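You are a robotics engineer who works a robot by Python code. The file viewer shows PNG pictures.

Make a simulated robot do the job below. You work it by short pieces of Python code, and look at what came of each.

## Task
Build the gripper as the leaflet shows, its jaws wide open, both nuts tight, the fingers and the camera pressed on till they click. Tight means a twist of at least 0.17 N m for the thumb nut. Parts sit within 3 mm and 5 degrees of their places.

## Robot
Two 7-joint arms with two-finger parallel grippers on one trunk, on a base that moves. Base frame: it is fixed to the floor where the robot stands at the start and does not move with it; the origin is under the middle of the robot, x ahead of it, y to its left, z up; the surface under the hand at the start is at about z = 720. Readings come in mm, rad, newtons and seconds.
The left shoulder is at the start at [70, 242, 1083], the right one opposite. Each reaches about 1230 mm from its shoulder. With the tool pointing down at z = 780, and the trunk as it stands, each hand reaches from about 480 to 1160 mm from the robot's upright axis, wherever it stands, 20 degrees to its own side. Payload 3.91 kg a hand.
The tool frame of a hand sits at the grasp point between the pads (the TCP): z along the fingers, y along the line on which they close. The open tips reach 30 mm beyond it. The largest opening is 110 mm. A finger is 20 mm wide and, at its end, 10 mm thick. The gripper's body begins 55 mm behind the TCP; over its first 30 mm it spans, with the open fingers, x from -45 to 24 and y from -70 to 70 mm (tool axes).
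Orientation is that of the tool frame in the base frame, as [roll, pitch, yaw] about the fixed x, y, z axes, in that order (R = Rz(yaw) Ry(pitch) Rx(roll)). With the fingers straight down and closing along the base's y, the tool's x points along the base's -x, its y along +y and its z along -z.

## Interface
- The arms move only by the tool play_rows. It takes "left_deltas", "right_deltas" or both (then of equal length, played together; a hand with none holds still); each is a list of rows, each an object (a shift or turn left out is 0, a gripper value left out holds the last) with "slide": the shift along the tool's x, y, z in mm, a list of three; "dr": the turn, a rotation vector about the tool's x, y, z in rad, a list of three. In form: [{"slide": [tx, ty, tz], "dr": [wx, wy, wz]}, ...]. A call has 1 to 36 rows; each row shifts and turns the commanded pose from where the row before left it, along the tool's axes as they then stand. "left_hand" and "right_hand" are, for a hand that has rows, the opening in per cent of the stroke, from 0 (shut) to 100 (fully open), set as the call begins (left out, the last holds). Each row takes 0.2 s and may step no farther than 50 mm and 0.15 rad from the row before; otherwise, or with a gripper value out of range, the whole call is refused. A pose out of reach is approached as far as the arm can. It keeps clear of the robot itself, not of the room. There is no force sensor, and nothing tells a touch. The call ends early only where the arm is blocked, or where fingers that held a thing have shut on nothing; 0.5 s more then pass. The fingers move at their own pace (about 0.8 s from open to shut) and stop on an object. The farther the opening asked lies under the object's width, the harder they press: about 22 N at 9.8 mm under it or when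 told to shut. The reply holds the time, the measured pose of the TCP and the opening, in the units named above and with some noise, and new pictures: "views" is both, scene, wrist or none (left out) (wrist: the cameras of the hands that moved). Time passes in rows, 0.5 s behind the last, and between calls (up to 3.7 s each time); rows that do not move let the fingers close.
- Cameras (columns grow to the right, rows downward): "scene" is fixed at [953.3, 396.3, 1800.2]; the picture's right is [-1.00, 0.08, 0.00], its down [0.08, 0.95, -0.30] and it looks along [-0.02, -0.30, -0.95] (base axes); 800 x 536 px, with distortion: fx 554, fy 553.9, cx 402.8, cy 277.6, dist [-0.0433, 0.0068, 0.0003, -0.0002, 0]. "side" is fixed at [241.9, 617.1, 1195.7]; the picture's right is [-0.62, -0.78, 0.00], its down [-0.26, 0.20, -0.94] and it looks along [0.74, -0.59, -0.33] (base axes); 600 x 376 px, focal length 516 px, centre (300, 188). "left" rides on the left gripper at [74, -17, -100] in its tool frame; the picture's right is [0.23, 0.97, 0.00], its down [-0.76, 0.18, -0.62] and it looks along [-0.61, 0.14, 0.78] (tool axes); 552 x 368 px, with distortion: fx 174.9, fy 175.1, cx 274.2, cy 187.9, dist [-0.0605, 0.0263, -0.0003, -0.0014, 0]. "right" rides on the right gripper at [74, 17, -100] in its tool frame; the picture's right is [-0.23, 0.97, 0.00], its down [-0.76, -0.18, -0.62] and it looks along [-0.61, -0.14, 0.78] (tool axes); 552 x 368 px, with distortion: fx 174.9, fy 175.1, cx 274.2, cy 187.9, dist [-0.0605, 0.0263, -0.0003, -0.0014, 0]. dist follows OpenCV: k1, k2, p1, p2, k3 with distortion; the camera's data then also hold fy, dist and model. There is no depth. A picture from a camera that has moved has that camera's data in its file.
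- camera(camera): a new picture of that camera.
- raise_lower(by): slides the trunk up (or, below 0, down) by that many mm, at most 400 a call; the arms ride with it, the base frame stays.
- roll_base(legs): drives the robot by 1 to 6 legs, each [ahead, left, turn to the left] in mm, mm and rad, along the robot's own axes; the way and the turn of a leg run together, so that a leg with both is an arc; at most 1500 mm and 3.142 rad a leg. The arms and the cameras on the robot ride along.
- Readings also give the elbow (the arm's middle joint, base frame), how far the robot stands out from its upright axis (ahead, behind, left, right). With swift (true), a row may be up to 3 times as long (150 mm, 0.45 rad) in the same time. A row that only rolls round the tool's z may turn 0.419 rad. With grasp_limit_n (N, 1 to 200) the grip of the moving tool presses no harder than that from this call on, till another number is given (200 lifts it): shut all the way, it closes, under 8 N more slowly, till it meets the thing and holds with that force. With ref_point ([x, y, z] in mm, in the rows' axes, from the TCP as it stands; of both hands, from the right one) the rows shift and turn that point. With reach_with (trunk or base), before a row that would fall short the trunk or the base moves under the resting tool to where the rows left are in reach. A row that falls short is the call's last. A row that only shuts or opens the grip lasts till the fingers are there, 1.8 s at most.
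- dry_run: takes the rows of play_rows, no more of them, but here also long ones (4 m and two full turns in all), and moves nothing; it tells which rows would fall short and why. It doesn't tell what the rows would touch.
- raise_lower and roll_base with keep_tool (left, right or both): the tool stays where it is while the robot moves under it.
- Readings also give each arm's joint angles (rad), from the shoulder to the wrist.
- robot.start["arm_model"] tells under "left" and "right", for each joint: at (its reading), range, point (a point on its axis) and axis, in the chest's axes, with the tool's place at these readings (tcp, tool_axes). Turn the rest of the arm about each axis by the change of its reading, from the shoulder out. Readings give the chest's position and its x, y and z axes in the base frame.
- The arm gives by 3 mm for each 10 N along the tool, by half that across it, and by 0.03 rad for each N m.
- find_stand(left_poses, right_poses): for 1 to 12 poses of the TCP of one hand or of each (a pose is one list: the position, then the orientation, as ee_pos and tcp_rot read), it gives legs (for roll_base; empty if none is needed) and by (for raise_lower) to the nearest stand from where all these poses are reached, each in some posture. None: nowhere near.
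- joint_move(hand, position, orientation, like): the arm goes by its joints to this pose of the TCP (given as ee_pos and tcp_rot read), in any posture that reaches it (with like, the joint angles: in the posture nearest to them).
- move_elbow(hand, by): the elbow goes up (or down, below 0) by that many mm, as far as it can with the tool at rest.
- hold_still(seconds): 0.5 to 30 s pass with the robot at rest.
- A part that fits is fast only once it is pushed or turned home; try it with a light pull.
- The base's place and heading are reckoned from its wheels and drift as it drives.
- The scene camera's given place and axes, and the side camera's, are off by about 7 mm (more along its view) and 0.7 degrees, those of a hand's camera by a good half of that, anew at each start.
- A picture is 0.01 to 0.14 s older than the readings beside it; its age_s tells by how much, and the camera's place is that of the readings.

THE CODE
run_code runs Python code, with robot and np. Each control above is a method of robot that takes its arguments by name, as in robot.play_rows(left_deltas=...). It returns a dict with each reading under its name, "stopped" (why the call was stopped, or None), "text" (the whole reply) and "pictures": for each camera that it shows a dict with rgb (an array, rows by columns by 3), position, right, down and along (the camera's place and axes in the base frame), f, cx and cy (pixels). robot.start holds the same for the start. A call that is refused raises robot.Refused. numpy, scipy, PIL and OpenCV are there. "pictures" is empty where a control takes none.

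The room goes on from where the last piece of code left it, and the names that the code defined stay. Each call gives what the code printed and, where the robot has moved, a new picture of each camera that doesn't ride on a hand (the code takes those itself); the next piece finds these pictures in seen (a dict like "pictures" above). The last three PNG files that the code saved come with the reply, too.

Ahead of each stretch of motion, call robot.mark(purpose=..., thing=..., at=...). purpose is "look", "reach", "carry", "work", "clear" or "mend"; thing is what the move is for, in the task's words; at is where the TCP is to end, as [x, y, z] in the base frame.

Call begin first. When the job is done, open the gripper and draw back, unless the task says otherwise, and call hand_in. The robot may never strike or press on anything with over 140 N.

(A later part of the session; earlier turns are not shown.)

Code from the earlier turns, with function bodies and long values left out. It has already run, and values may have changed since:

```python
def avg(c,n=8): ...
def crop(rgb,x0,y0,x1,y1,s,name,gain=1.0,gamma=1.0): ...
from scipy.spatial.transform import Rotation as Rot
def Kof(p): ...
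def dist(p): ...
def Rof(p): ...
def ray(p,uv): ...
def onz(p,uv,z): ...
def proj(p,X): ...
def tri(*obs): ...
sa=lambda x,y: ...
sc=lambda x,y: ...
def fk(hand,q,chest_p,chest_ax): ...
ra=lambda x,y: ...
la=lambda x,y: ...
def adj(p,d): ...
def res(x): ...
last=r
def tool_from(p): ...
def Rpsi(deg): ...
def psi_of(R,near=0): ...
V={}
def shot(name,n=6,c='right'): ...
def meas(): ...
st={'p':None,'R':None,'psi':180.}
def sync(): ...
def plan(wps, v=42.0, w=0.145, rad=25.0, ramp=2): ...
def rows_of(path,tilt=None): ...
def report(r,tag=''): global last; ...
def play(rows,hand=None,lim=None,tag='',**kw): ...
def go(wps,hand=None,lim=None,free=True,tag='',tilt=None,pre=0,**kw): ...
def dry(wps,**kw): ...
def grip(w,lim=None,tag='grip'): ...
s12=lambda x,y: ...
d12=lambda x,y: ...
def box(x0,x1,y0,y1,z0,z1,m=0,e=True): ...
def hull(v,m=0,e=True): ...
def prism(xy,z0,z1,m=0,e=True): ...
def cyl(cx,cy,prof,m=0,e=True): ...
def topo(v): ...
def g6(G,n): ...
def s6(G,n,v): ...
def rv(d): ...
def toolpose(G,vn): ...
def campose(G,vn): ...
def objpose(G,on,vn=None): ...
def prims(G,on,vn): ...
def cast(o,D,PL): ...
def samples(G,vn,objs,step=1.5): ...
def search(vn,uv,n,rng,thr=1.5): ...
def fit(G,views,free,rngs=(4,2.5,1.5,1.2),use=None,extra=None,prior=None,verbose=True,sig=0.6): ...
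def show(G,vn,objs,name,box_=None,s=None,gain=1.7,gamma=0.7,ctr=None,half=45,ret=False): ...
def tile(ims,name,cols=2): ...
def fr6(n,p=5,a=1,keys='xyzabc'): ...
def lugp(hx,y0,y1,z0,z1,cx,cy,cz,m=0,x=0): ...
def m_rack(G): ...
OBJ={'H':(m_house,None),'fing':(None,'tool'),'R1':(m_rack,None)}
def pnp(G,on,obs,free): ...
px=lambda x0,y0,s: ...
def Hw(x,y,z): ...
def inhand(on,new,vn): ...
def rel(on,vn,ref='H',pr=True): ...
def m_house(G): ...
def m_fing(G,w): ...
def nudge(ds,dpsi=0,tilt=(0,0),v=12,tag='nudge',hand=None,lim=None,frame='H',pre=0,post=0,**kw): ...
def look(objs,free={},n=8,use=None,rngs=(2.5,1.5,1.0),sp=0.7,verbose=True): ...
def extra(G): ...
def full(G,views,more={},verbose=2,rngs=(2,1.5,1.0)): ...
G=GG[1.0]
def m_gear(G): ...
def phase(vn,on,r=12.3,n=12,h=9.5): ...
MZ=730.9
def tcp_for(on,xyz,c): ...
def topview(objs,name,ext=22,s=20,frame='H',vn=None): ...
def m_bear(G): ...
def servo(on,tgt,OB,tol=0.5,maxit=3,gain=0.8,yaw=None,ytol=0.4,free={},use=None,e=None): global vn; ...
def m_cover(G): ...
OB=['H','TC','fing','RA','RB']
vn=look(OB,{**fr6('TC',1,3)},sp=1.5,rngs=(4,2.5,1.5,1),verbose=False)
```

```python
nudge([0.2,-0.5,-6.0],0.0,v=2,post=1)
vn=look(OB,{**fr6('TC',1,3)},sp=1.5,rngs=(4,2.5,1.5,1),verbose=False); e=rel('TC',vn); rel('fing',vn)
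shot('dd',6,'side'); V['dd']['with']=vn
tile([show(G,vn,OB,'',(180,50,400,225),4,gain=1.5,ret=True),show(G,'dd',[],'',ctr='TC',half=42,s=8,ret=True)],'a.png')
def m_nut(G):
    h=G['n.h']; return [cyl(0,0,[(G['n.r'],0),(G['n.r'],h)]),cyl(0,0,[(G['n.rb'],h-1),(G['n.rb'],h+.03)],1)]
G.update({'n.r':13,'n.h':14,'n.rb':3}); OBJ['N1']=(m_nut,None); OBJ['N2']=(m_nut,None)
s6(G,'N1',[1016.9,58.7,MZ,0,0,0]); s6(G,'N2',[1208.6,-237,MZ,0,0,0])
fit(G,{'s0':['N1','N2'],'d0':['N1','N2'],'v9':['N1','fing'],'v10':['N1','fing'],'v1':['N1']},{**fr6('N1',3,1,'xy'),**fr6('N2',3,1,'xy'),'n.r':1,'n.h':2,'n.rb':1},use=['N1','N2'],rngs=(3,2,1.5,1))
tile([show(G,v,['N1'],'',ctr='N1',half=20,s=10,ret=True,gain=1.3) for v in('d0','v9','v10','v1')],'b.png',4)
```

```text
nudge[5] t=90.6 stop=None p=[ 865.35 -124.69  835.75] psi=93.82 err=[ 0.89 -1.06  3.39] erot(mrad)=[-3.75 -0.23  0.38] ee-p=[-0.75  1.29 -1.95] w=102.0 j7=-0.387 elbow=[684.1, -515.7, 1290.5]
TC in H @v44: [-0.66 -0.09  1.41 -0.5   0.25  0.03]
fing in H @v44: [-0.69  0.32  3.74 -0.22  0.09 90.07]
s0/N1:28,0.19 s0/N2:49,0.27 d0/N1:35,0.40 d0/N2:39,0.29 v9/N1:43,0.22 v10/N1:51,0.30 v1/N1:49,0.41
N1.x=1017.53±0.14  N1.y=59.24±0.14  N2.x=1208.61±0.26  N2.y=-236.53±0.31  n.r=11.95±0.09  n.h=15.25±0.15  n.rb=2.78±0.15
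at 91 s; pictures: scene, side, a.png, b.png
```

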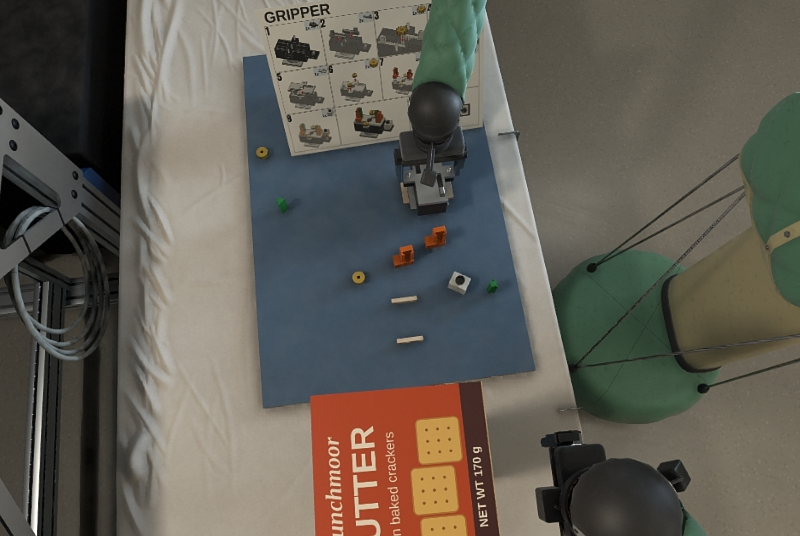

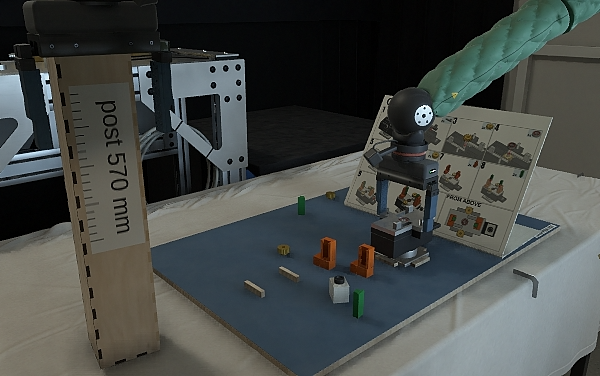

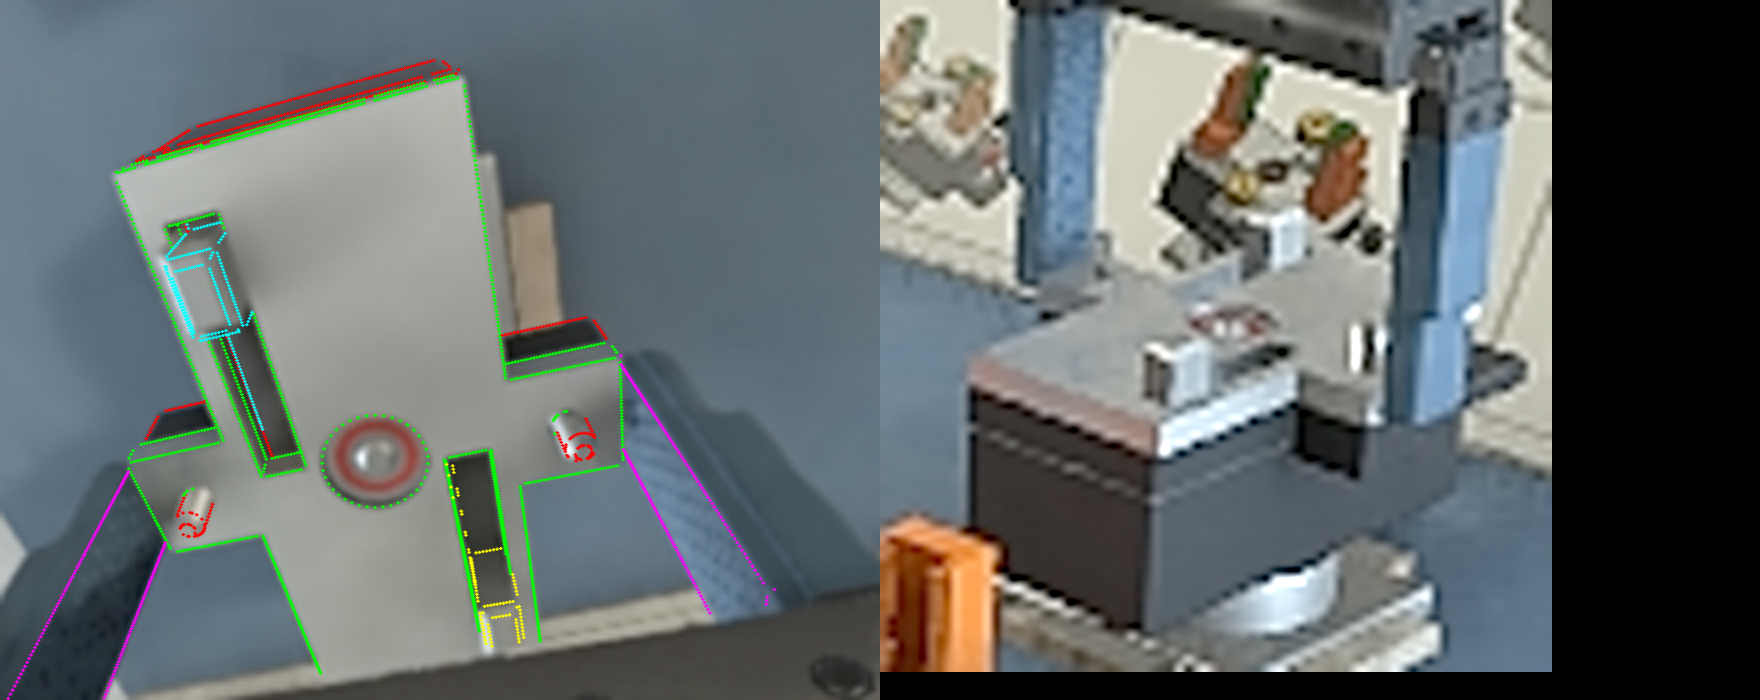

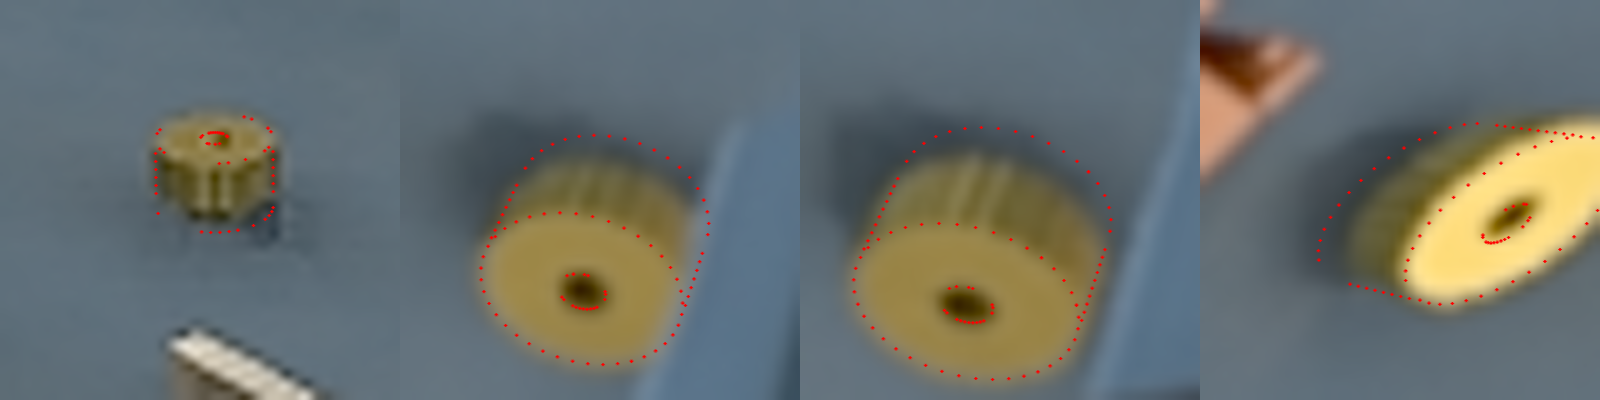

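```python
def m_nut(G):
    h=G['n.h']; return [cyl(0,0,[(G['n.r'],G['n.h0']),(G['n.r'],h)]),cyl(0,0,[(G['n.rb'],h-1),(G['n.rb'],h+.03)],1),cyl(0,0,[(6,0),(6,G['n.h0'])],0,False)]
G['n.h0']=4; OBJ['N1']=(m_nut,None); OBJ['N2']=(m_nut,None)
OBJ['CA']=(m_cover,'H'); s6(G,'CA',[-0.3,0,0.3,0,0,0])
robot.mark(purpose="clear",thing="cover",at=[865,-124,885])
nudge([0,0,2.5],0,v=3,hand=110,post=1,tag='open')
robot.mark(purpose="reach",thing="first thumb nut",at=[1017.5,60,765.5])
p=st['p']
go([((p[0],p[1],890),st['psi']),((1017.5,60,855),175),((1017.5,60,786),180)],tag='toNut',free=False,ramp=3) if False else None
path=plan([((p[0],p[1],890),st['psi']),((1017.5,60,855),175),((1017.5,60,786),180)],ramp=3)
rows,p1,R1_,a1=rows_of(path); k=next(i for i,q in enumerate(path) if q[2]>875)+1; print(k,len(rows))
play(rows[:k]); r=play(rows[k:],hand=38); st['p'],st['R'],st['psi']=p1,R1_,a1; report(r,'toNut')
vn=look(['N1','fing'],{**fr6('N1',3,2,'xy'),'n.h0':1},sp=0.5,rngs=(4,2.5,1.5,1)); rel('fing',vn,'N1'); vN0=vn
show(G,vn,['N1','fing'],'a.png',ctr='N1',half=30,s=9,gain=1.3); show(G,vn,[],'b.png',(0,0,552,260),3,gain=1.3)
```

```text
open[2] t=91.4 stop=None p=[ 865.58 -123.87  835.31] psi=93.84 err=[ 1.13 -0.24  0.44] erot(mrad)=[-3.8  -0.99 -0.01] ee-p=[-1.08  0.67  0.49] w=110.1 j7=-0.386 elbow=[684.8, -514.6, 1288.9]
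3 16
toNut t=95.6 stop=None p=[1018.64   61.29  786.27] psi=179.89 err=[1.14 1.29 0.27] erot(mrad)=[-2.37 -2.78  1.99] ee-p=[-1.14  0.01 -0.57] w=38.0 j7=-1.976 elbow=[801.9, -319.9, 1241.0]
v45/N1:74,0.30 v45/fing:161,0.30
v45.x=-0.00±0.49  v45.y=-0.05±0.49  v45.z=-0.41±0.47  v45.a=0.00±0.08  v45.b=0.01±0.08  v45.c=-0.00±0.08  N1.x=1017.67±0.56  N1.y=60.92±0.51  n.h0=4.51±0.53
fing in N1 @v45: [  1.05   0.4   24.96  -0.14   0.15 179.89]
a.png v45 origin 242 118 scale 9
b.png v45 origin 0 0 scale 3
at 96 s; pictures: scene, side, a.png, b.png
```

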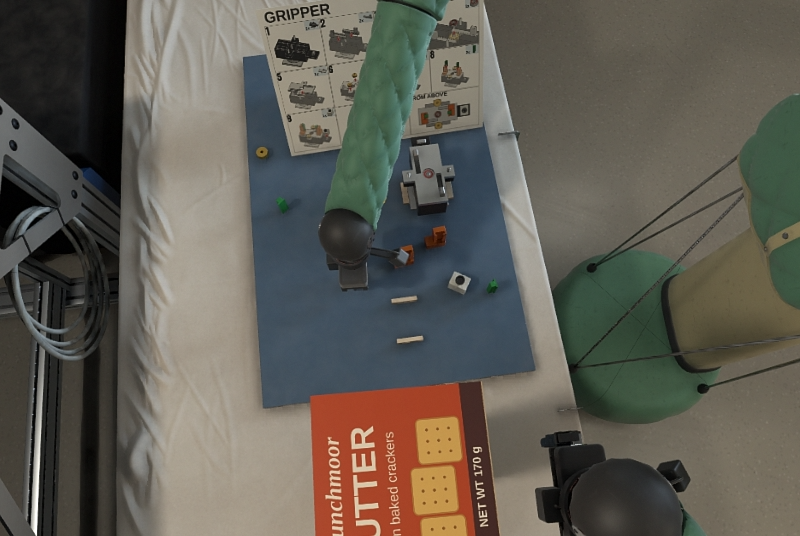

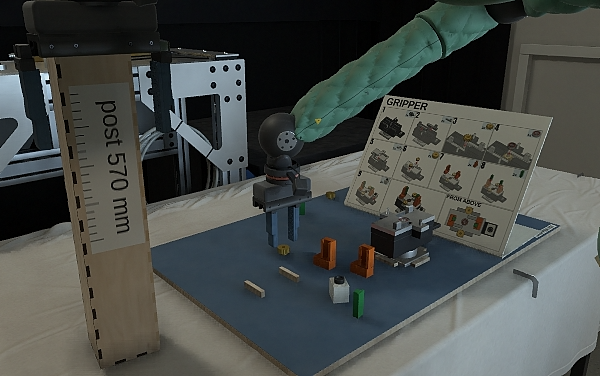

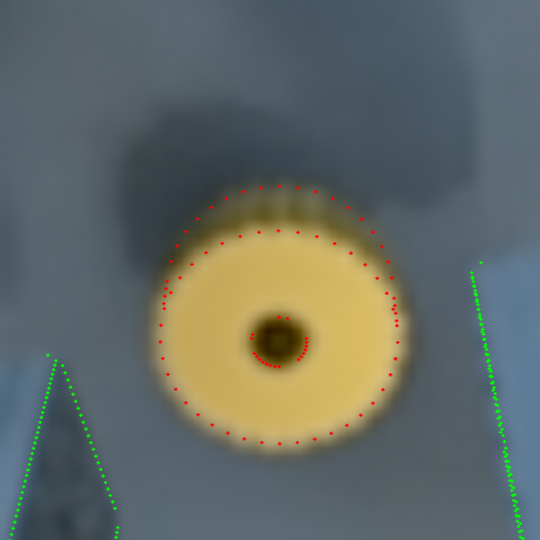

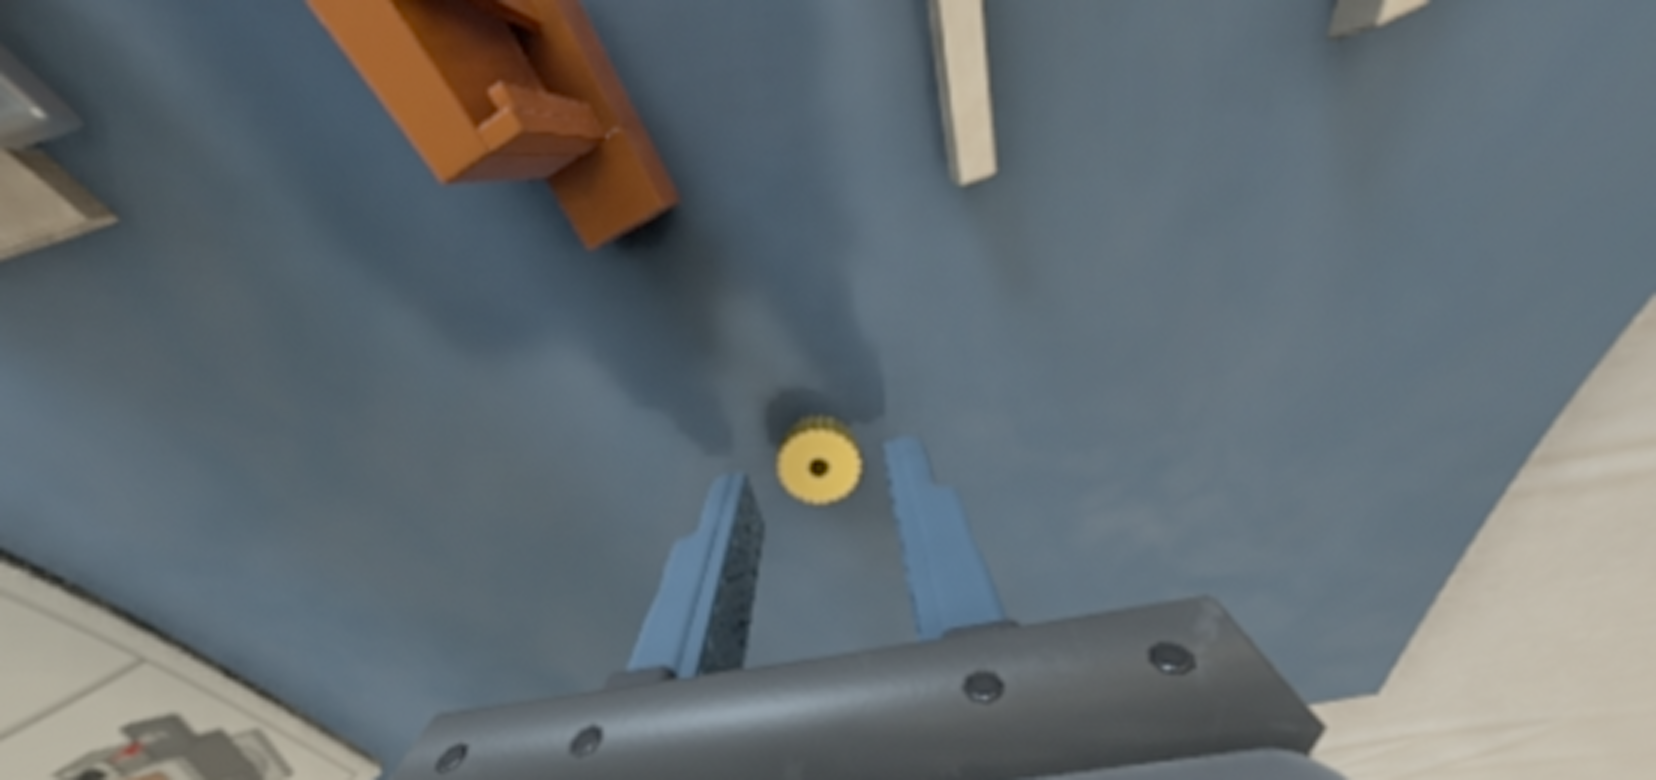

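```python
nudge([[-0.6,0,-3],[-0.6,0,-21.5]],0,v=11,frame='N1',post=1,hand=34)
G['n.r']=12.6
vn=look(['N1','fing'],sp=1.2,verbose=False); vN1=vn; shot('dN1',8,'side'); V['dN1']['with']=vn
fit(G,{vN0:['N1','fing'],vn:['N1','fing'],'dN1':['N1','fing'],'s0':['N1'],'v9':['N1','fing'],'v10':['N1','fing']},{**fr6(vN0,0.9,.07),**fr6(vn,0.9,.07),**fr6('N1',1,2,'xy'),'n.r':1,'n.h':1,'n.h0':1,'n.rb':.5},rngs=(1.5,1,1),prior={**fr6(vN0,0,0),**fr6(vn,0,0)})
e=rel('fing',vn,'N1')
tile([show(G,vn,['N1','fing'],'',ctr='N1',half=30,s=9,ret=True,gain=1.3),show(G,'dN1',['N1','fing'],'',ctr='N1',half=18,s=15,ret=True)],'a.png')
```

```text
nudge[3] t=96.5 stop=None p=[1019.59   61.02  764.25] psi=179.82 err=[ 2.69  1.02 -0.25] erot(mrad)=[-0.55  0.59  3.15] ee-p=[-1.99 -0.02 -1.35] w=34.0 j7=-1.983 elbow=[805.4, -308.1, 1229.7]
v45/N1:67,0.16 v45/fing:161,0.30 v46/N1:75,0.17 v46/fing:116,0.30 dN1/N1:39,0.34 dN1/fing:57,0.16 s0/N1:44,0.31 v9/N1:53,0.22 v9/fing:124,0.36 v10/N1:64,0.18 v10/fing:124,0.28
v45.x=-0.08±0.34  v45.y=-1.77±0.22  v45.z=-0.21±0.68  v45.a=-0.01±0.07  v45.b=0.00±0.07  v45.c=0.00±0.07  v46.x=-0.57±0.30  v46.y=-1.90±0.22  v46.z=0.13±0.57  v46.a=0.00±0.07  v46.b=-0.00±0.07  v46.c=-0.00±0.07  N1.x=1017.70±0.14  N1.y=59.16±0.19  n.r=12.23±0.07  n.h=15.23±0.22  n.h0=5.33±0.27  n.rb=2.87±0.08
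fing in N1 @v46: [  1.3   -0.02   3.48  -0.04  -0.03 179.82]
at 97 s; pictures: scene, side, a.png
```

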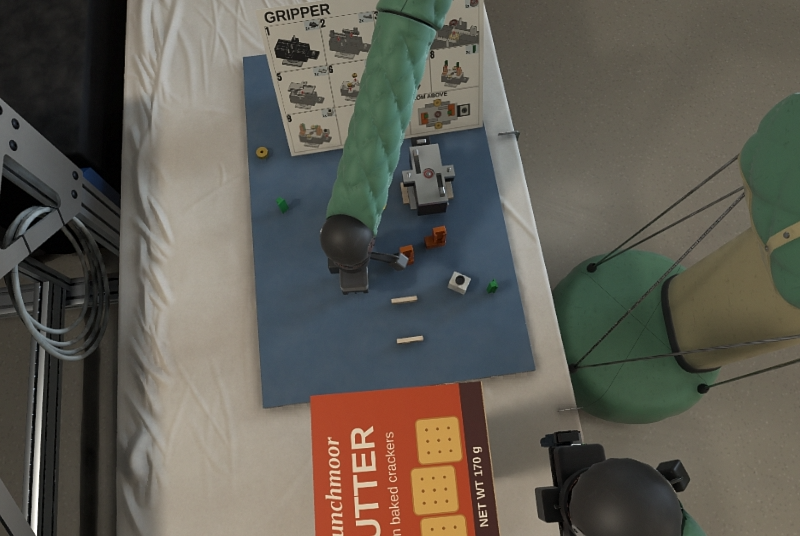

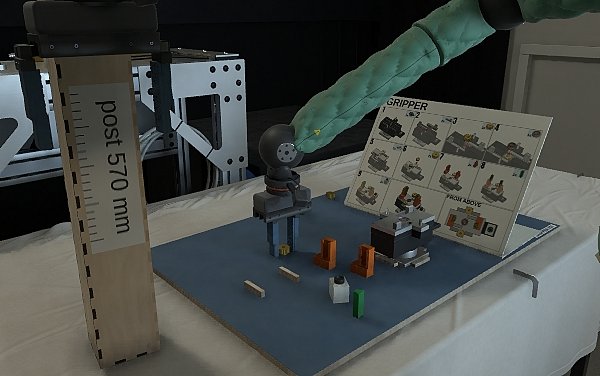

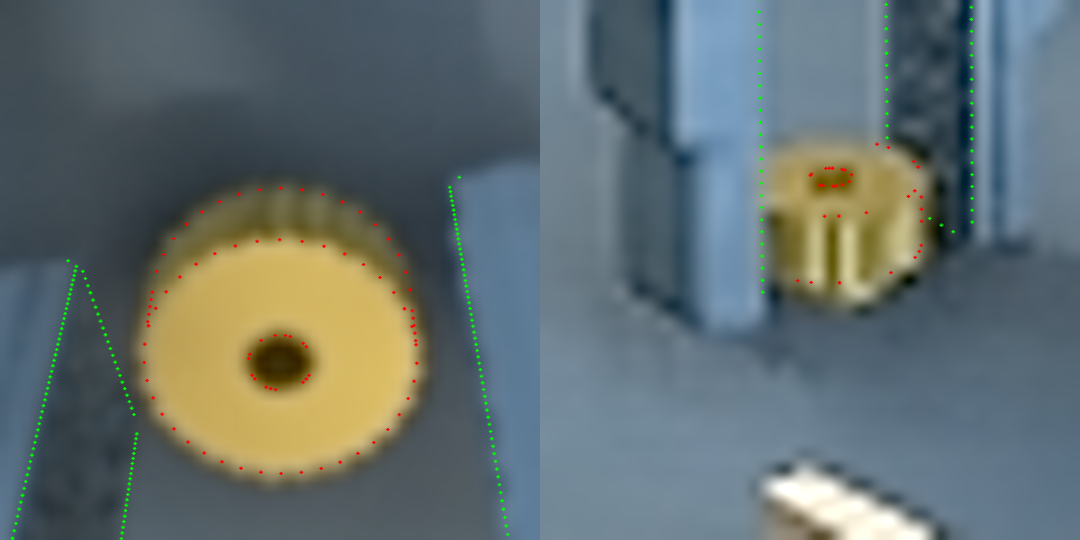

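```python
nudge([-1.0,0,0],0,v=2,frame='N1',post=1)
grip(0); assert 22<last['right_gripper_width']<27
inhand('N1','TN',vn); G['TN.x']-=1.0; G['TN.y']=-0.15; G['TN.a']=G['TN.b']=G['TN.c']=0
tg,ps_=tcp_for('TN',(40.1,0,25),228-G['H.c']); print(tg,ps_)
robot.mark(purpose="carry",thing="first thumb nut",at=[float(x) for x in tg-[0,0,12]])
p=st['p']
go([((p[0],p[1],850),st['psi']),((tg[0]+20,tg[1]+30,882),220),((tg[0],tg[1],878),228),(tg,228)],tag='over',free=False,ramp=3,rad=20)
OB=['H','CA','TN','fing','RA','RB','BA']
vn=look(OB,{**fr6('TN',0.7,1,'xy'),'TN.z':.4,**fr6('CA',0.7,0.5,'xyzc'),**fr6('RA',0.7,0.5,'xy'),**fr6('RB',0.7,0.5,'xy')},rngs=(4,2.5,1.5,1),sp=1.2); rel('TN',vn)
shot('dd',8,'side'); V['dd']['with']=vn
tile([show(G,vn,OB,'',(170,40,390,225),5,ret=True,gain=1.5),show(G,'dd',[],'',ctr='TN',half=25,s=12,ret=True)],'a.png')
```

```text
nudge[2] t=97.3 stop=None p=[1016.31   60.54  764.35] psi=179.84 err=[ 0.41  0.54 -0.15] erot(mrad)=[ 0.54 -0.59  2.74] ee-p=[-0.21  1.36  0.25] w=34.0 j7=-1.976 elbow=[803.6, -309.3, 1229.7]
grip t=98.1 stop=None p=[1016.19   60.36  764.77] psi=179.84 err=[0.29 0.36 0.27] erot(mrad)=[1.35 0.67 2.73] ee-p=[-0.19  1.34  0.33] w=24.1 j7=-1.977 elbow=[802.4, -311.3, 1232.6]
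TN [   1.3    -0.01   -3.48   -0.04   -0.03 -179.82]
[ 906.08 -121.37  859.8 ] 228.0
over[11] t=100.7 stop=None p=[ 906.11 -119.7   859.96] psi=227.92 err=[0.03 1.66 0.16] erot(mrad)=[-1.28 -1.1   1.39] ee-p=[-0.91  1.   -0.96] w=24.1 j7=-2.8 elbow=[698.6, -501.4, 1314.5]
v47/H:154,0.28 v47/CA:553,0.29 v47/TN:65,0.17 v47/fing:101,0.50 v47/RA:69,0.43 v47/RB:61,0.28
v47.x=0.26±0.09  v47.y=-0.70±0.14  v47.z=-1.78±0.30  v47.a=-0.03±0.07  v47.b=-0.01±0.07  v47.c=-0.06±0.05  TN.x=-0.55±0.22  TN.y=-0.19±0.12  TN.z=-3.46±0.34  CA.x=0.23±0.06  CA.y=0.23±0.11  CA.z=-0.74±0.31  CA.c=0.02±0.07  RA.x=-19.32±0.11  RA.y=44.89±0.20  RB.x=19.51±0.13  RB.y=-42.88±0.16
TN in H @v47: [  41.04    1.6    23.39   -0.05    0.05 -135.92]
at 101 s; pictures: scene, side
```

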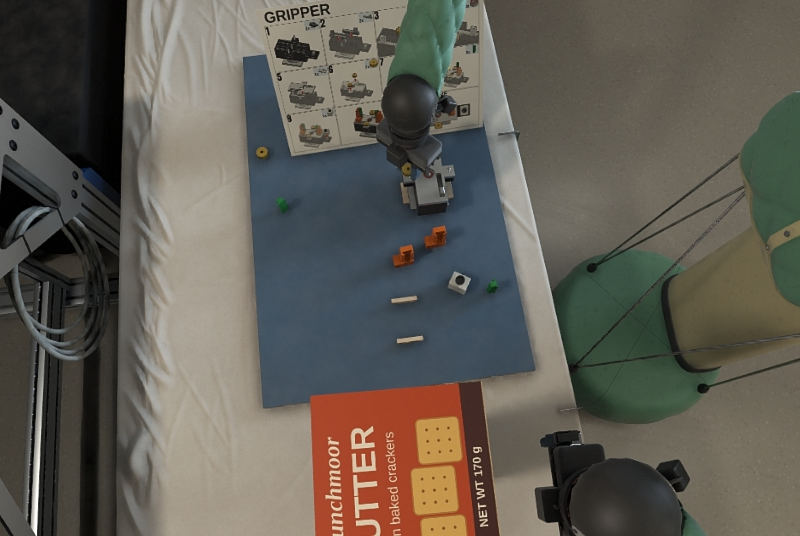

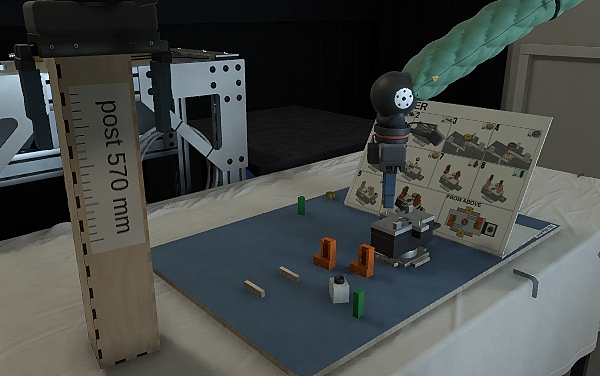

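```python
G['CA.z']=0
fit(G,{vn:OB},{**fr6(vn,1.2,.08),**fr6('CA',0.5,0.5,'xyc'),'c.h':.3},rngs=(1.5,1),prior=fr6(vn,0,0)); rel('TN',vn); vCA0=vn
show(G,vn,OB,'c.png',(170,20,390,225),6,gain=1.5)
```

```text
v47/H:125,0.28 v47/CA:569,0.28 v47/TN:65,0.21 v47/fing:101,0.50 v47/RA:63,0.45 v47/RB:63,0.29
v47.x=0.25±0.08  v47.y=-0.72±0.10  v47.z=-1.57±0.18  v47.a=-0.02±0.07  v47.b=-0.03±0.07  v47.c=-0.05±0.05  CA.x=0.22±0.06  CA.y=0.21±0.08  CA.c=0.03±0.06  c.h=7.11±0.18
TN in H @v47: [  41.03    1.59   23.61   -0.04    0.07 -135.91]
c.png v47 origin 170 20 scale 6
at 101 s; pictures: c.png
```

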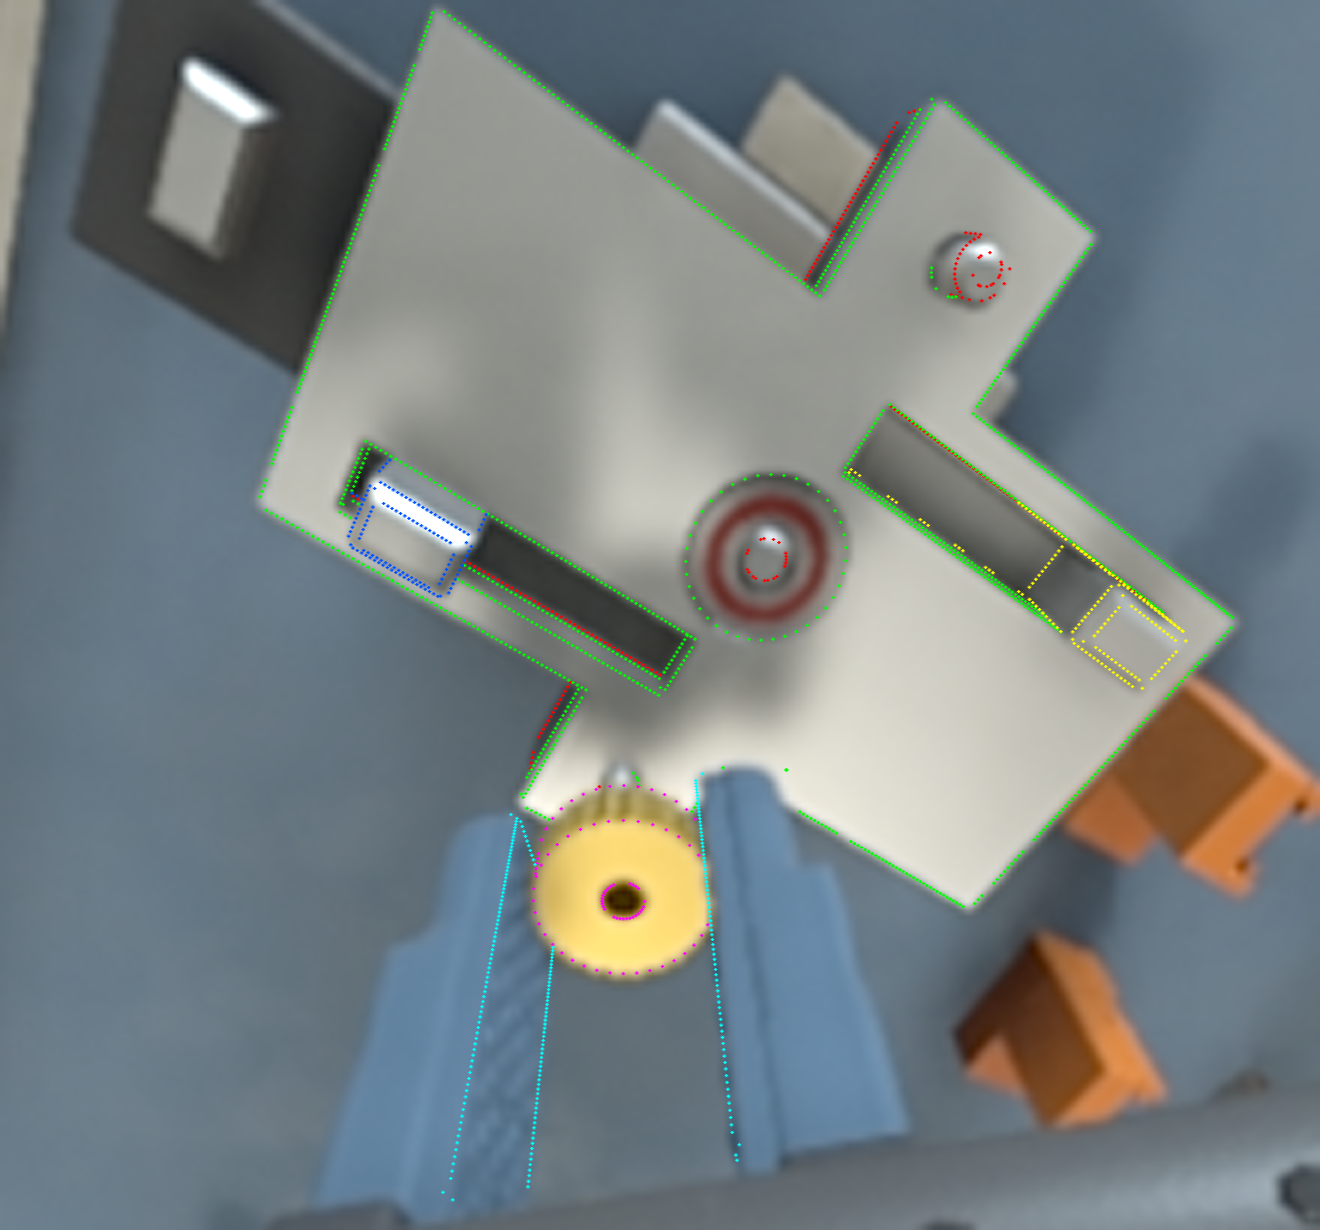

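```python
G['c.h']=7.3
e,ok=servo('TN',(40.1,0,22.0),OB,0.7,maxit=2,use=['H','CA','RB'],gain=0.7)
if np.hypot(e[0]-40.1,e[1])<1.1:
    d=(np.array([40.1,0])-e[:2])*0.6
    nudge([[*d,-0.5],[*d,16.5-e[2]]],0.0,v=1.5,post=1)
    vn=look(OB,{**fr6('TN',0.7,5,'xyzab')},sp=1.5,rngs=(4,2.5,1.5,1)); e=rel('TN',vn); rel('fing',vn)
show(G,vn,[],'a.png',ctr='TN',half=35,s=8,gain=1.3)
```

```text
nudge[2] t=101.6 stop=None p=[ 905.92 -120.55  859.01] psi=227.79 err=[0.42 1.97 0.49] erot(mrad)=[-1.84 -1.86  3.6 ] ee-p=[-0.62  0.85  0.69] w=24.1 j7=-2.8 elbow=[696.4, -500.4, 1315.0]
TN in H @v48: [  40.89    0.43   22.9    -0.07    0.09 -136.01]
nudge[1] t=102.3 stop=None p=[ 905.11 -119.49  857.34] psi=227.85 err=[ 0.15  3.36 -0.46] erot(mrad)=[-1.43 -3.52  2.6 ] ee-p=[-0.61 -1.01  0.26] w=24.1 j7=-2.798 elbow=[698.3, -503.7, 1311.2]
TN in H @v49: [  39.71    0.43   21.73   -0.05    0.16 -136.04]
nudge[5] t=103.6 stop=None p=[ 906.04 -120.61  851.62] psi=227.91 err=[ 0.82  2.48 -0.95] erot(mrad)=[-1.87 -2.01  1.64] ee-p=[-0.44 -1.49  0.68] w=24.1 j7=-2.8 elbow=[697.3, -498.2, 1311.2]
v50/H:167,0.28 v50/CA:589,0.30 v50/TN:67,0.18 v50/fing:102,0.48 v50/RA:70,0.47 v50/RB:64,0.30
v50.x=-0.15±0.06  v50.y=-1.74±0.07  v50.z=-0.43±0.10  v50.a=-0.03±0.07  v50.b=-0.02±0.07  v50.c=-0.13±0.03  TN.x=-0.69±0.39  TN.y=-0.29±0.35  TN.z=-3.66±0.49  TN.a=-0.49±1.34  TN.b=0.17±0.99
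TN in H @v50: [  40.47   -0.11   16.21   -0.56    0.27 -136.01]
fing in H @v50: [  40.17   -0.81   19.87   -0.07    0.1  -136.01]
a.png v50 origin 238 125 scale 8
at 104 s; pictures: scene, side, a.png
```

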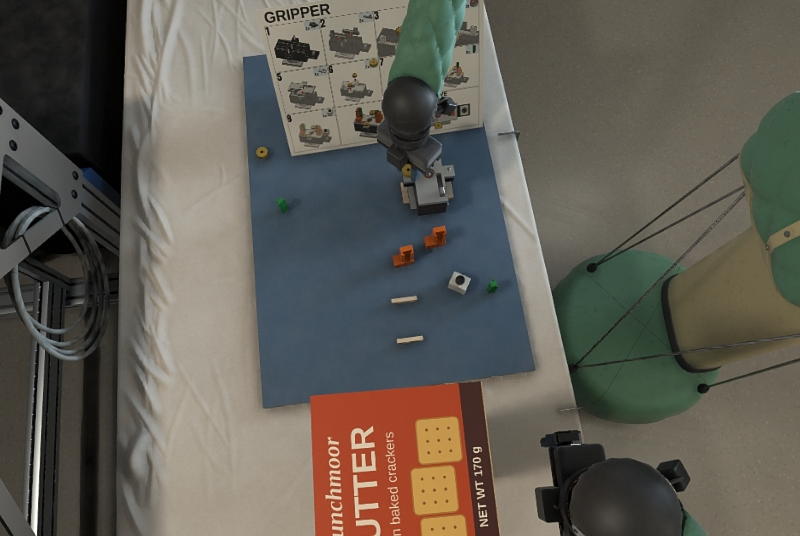

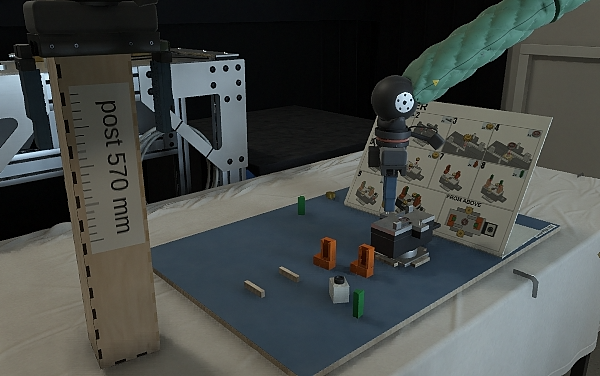

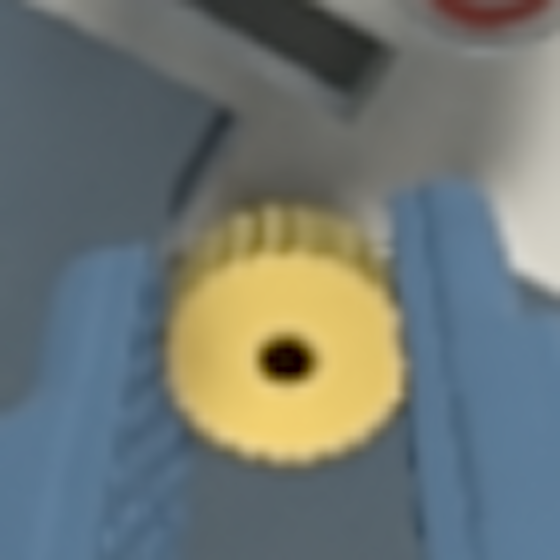

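```python
nudge([0,0,-5],0.0,v=1.7,post=1)
vn=look(OB,{**fr6('TN',0.5,3,'xyzab')},sp=1.5,rngs=(4,2.5,1.5,1),verbose=2); e=rel('TN',vn); rel('fing',vn)
print('cmd tips',st['p'][2]-30-G['H.z'])
```

```text
nudge[4] t=104.7 stop=None p=[ 905.41 -121.52  846.97] psi=227.83 err=[ 0.19  1.57 -0.59] erot(mrad)=[-0.95 -1.16  2.96] ee-p=[-0.71  1.22 -0.27] w=24.1 j7=-2.798 elbow=[699.1, -499.5, 1305.3]
v51/H:150,0.31 v51/CA:616,0.30 v51/TN:73,0.13 v51/fing:105,0.44 v51/RA:67,0.47 v51/RB:65,0.33
TN.x=-0.62±0.30  TN.y=-0.28±0.29  TN.z=-3.75±0.38  TN.a=-0.27±1.15  TN.b=0.17±0.88
TN in H @v51: [  40.52    0.47   11.54   -0.3     0.23 -136.  ]
fing in H @v51: [  40.26   -0.18   15.28   -0.04    0.06 -136.  ]
cmd tips 16.240217006736998
at 105 s; pictures: scene, side
```

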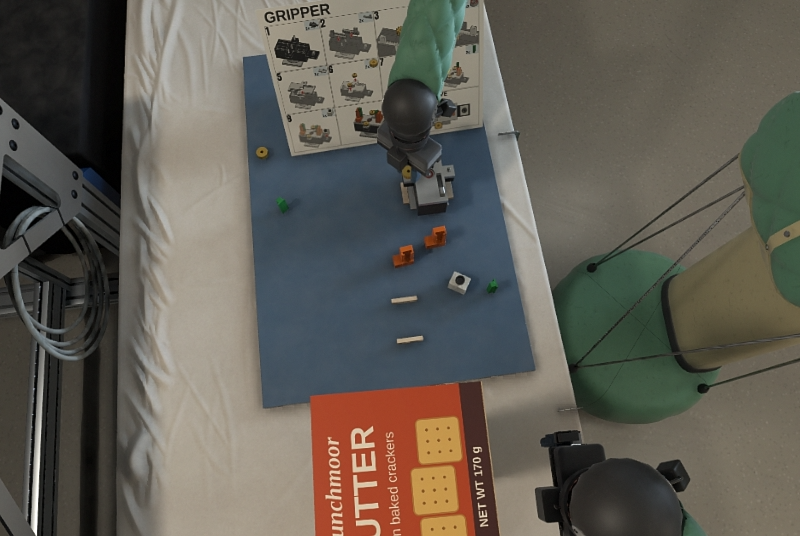

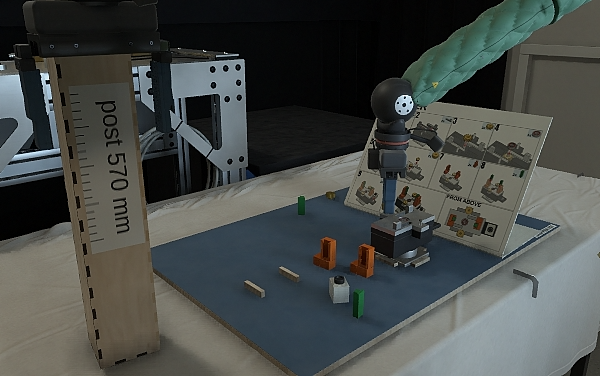

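```python
nudge([0,0,-3.8],0.0,v=1.7,post=1)
vn=look(OB,{**fr6('TN',0.5,3,'xyzab')},sp=1.5,rngs=(4,2.5,1.5,1),verbose=2); e=rel('TN',vn); rel('fing',vn)
print('cmd tips',st['p'][2]-30-G['H.z'])
```

```text
nudge[4] t=105.8 stop=None p=[ 905.39 -121.5   846.93] psi=227.83 err=[0.18 1.59 3.17] erot(mrad)=[-0.49 -1.9   3.02] ee-p=[-0.69  1.1  -0.23] w=24.1 j7=-2.8 elbow=[699.1, -499.5, 1305.3]
v52/H:160,0.30 v52/CA:616,0.30 v52/TN:75,0.14 v52/fing:103,0.50 v52/RA:66,0.44 v52/RB:66,0.35
TN.x=-0.62±0.30  TN.y=-0.25±0.29  TN.z=-3.80±0.38  TN.a=-0.19±1.13  TN.b=-0.00±0.88
TN in H @v52: [  40.59    0.36   11.06   -0.19    0.1  -135.97]
fing in H @v52: [  40.31   -0.26   14.86    0.      0.1  -135.97]
cmd tips 12.440217006737043
at 106 s; pictures: scene, side
```

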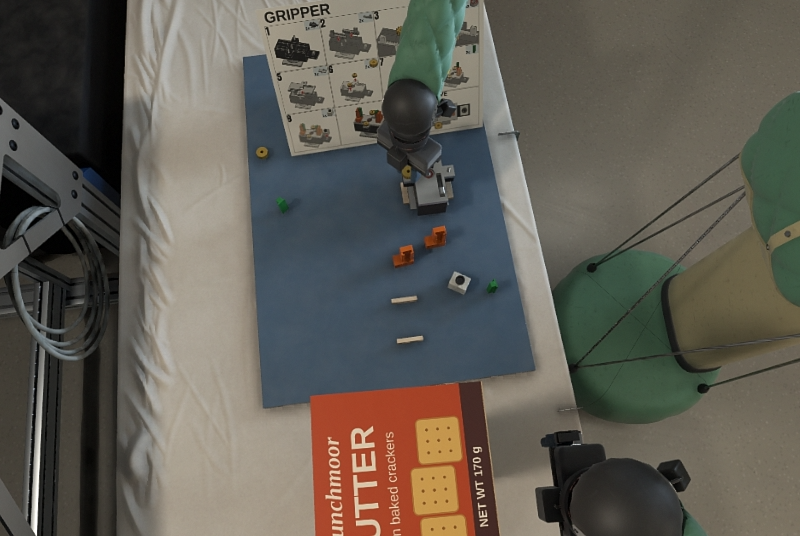

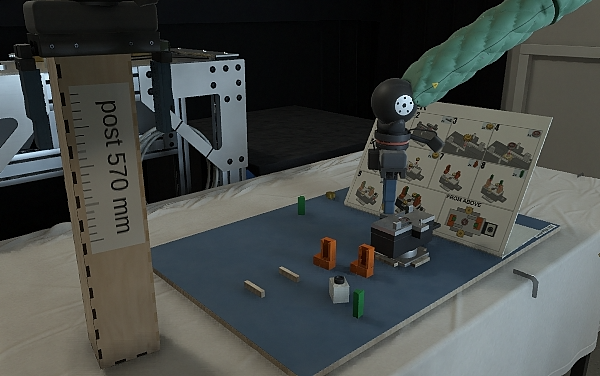

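```python
def roll(deg,hand=None,step=0.41,pre=0,post=0,tag='roll',dz=0,dry_=False):
    """deg>0: clockwise from above"""
    a=np.radians(deg); n=int(np.ceil(abs(a)/step+0.5))
    while True:
        sp=np.array([min(1,(i+1)/2,(n-i)/2) for i in range(n)])
        if sp.sum()*step>=abs(a): break
        n+=1
    rows=[{'dr':[0,0,float(x)]} for x in sp/sp.sum()*a]
    if dry_: print(robot.dry_run(right_deltas=rows)['text']); return
    head=[{}]*pre
    if dz: head=[{'slide':[0,0,float(-dz)]}]+head; st['p']=st['p']-st['R'][:,2]*dz
    r=play(head+rows+[{}]*post,hand); st['R']=st['R']@Rot.from_rotvec([0,0,a]).as_matrix(); st['psi']-=deg; report(r,tag)
    if r['stopped']: sync(); raise RuntimeError('stopped')
def nutlook(on='TN'):
    global vn
    vn=look(OB,{**fr6(on,0.6,3,'xyz')},sp=1.5,rngs=(4,2.5,1.5,1),verbose=False); e=rel(on,vn); f=rel('fing',vn)
    print('   in hand',g6(G,on)[:3],'cmd tips %.2f'%(st['p'][2]-30-G['H.z']),'twist lag deg %.2f'%((f[5]+G['H.c']-st['psi']+180)%360-180)); return e
robot.mark(purpose="work",thing="first thumb nut (screw it tight)",at=[float(x) for x in Hw(40.1,0,41.2)])
roll(320,dry_=True)
roll(140); nutlook(); a1=show(G,vn,OB,'',ctr='TN',half=55,s=6,gain=1.3,ret=True)
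tile([a1,show(G,vn,[],'',ctr='TN',half=30,s=11,gain=1.3,ret=True)],'a.png')
```

```text
every row is in reach
roll t=107.7 stop=None p=[ 904.86 -122.38  846.02] psi=88.04 err=[-0.35  0.71  2.25] erot(mrad)=[-0.61  7.79 -0.62] ee-p=[0.14 2.48 0.18] w=24.1 j7=-0.377 elbow=[684.8, -513.6, 1269.9]
TN in H @v53: [40.68  0.21 10.46 -0.15 -0.42 84.5 ]
fing in H @v53: [40.56  0.86 14.42  0.04 -0.42 84.5 ]
   in hand [-0.66 -0.19 -3.96] cmd tips 12.44 twist lag deg 0.28
at 108 s; pictures: scene, side, a.png
```

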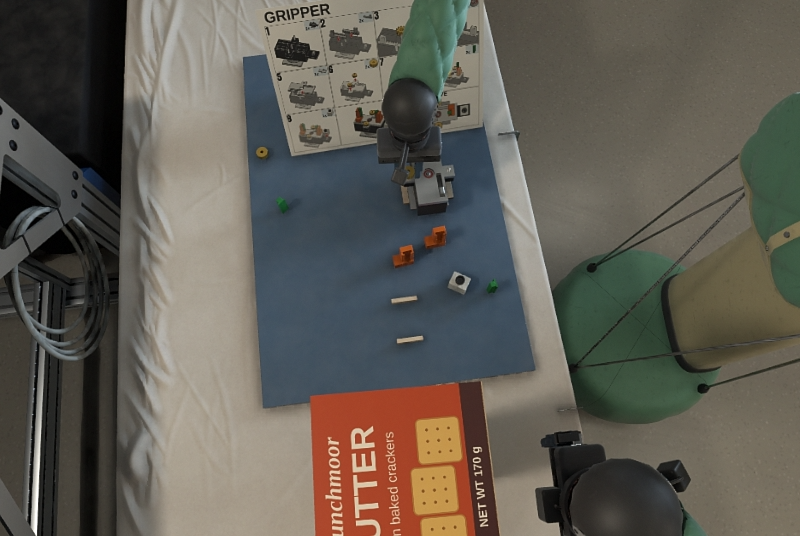

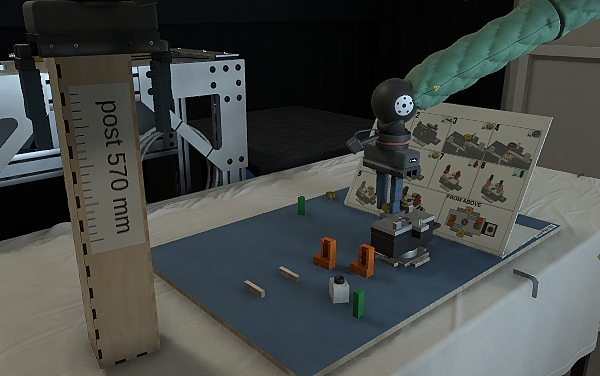

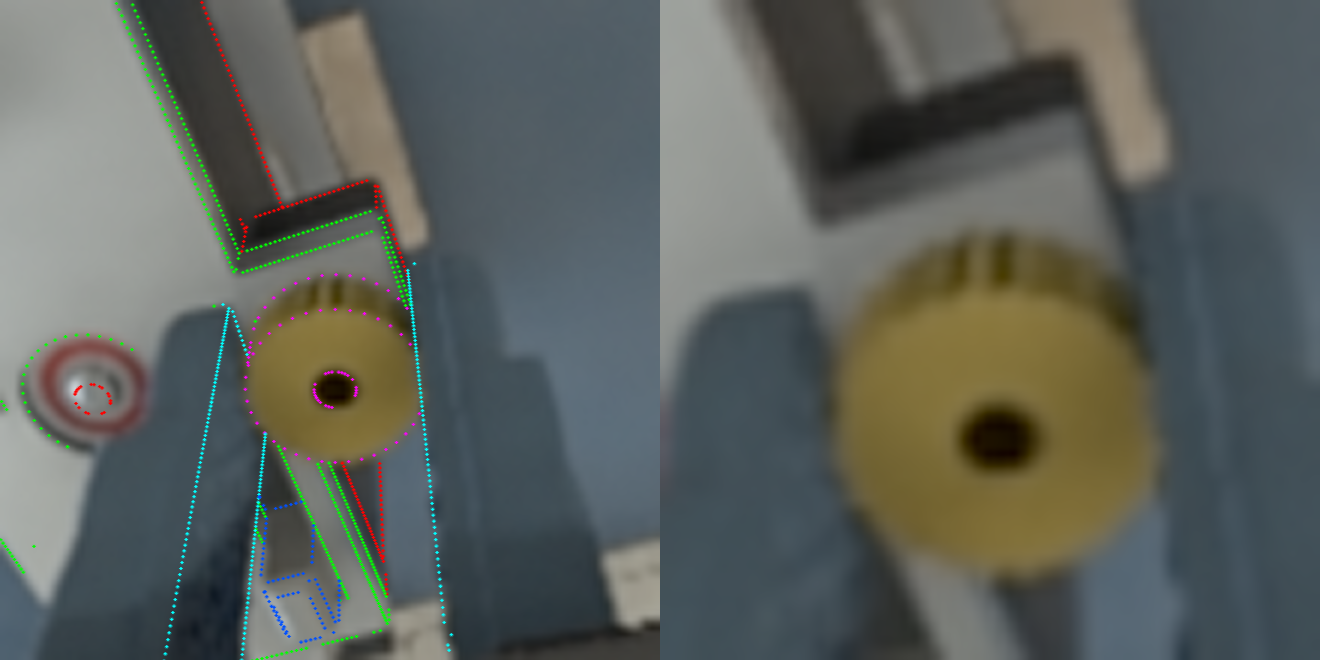

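```python
roll(180); nutlook(); print(last['right_joint angles'])
```

```text
roll t=109.9 stop=None p=[ 905.79 -120.23  846.45] psi=-91.79 err=[0.57 2.86 2.69] erot(mrad)=[ 3.75 -2.55 -3.67] ee-p=[-1.39 -1.37 -0.35] w=24.1 j7=2.737 elbow=[665.8, -530.6, 1217.0]
TN in H @v54: [ 40.67   0.3   10.21   0.06   0.1  -95.42]
fing in H @v54: [ 40.81  -0.43  14.19   0.25   0.11 -95.42]
   in hand [-0.71 -0.23 -3.98] cmd tips 12.44 twist lag deg 0.36
[1.428, 0.866, -1.873, 1.937, -1.824, 1.218, 2.737]
at 110 s; pictures: scene, side
```

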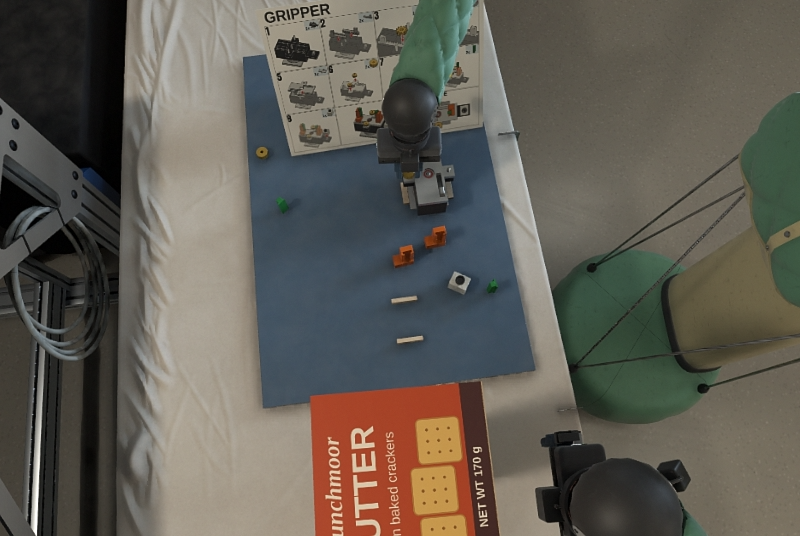

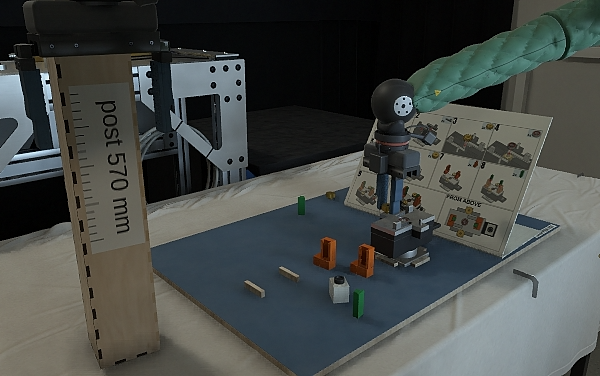

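```python
def clearance():
    el=np.array(last['right_elbow']); w=np.array(last['right_ee_pos'])+[0,0,190]
    A=w+np.linspace(0,1,60)[:,None]*(el-w); B=np.array([735,-428,993])+np.linspace(0,1,60)[:,None]*np.array([428,40,0])
    return np.linalg.norm(A[:,None]-B[None],axis=2).min()
print('forearm to leaflet',clearance())
roll(-322,hand=32,pre=2,tag='back'); print('forearm to leaflet',clearance())
OBJ['NA']=(m_nut,'H'); s6(G,'NA',[40.3,0,10.2,0,0,0]); OB=['H','CA','NA','fing','RA','RB','BA']
nutlook('NA')
```

```text
forearm to leaflet 162.0546487404698
back t=114.0 stop=None p=[ 904.8  -122.26  842.29] psi=230.24 err=[-0.41  0.84 -1.48] erot(mrad)=[-1.6  -1.57 -4.19] ee-p=[ 0.1  -0.14  1.41] w=32.0 j7=-2.838 elbow=[698.4, -499.1, 1306.9]
forearm to leaflet 207.95232663342597
NA in H @v55: [40.5   0.11 10.42  0.    0.    0.  ]
fing in H @v55: [  39.79   -0.43   10.57   -0.04    0.12 -133.66]
   in hand [40.5   0.11 10.42] cmd tips 12.44 twist lag deg 0.13
at 114 s; pictures: scene, side
```

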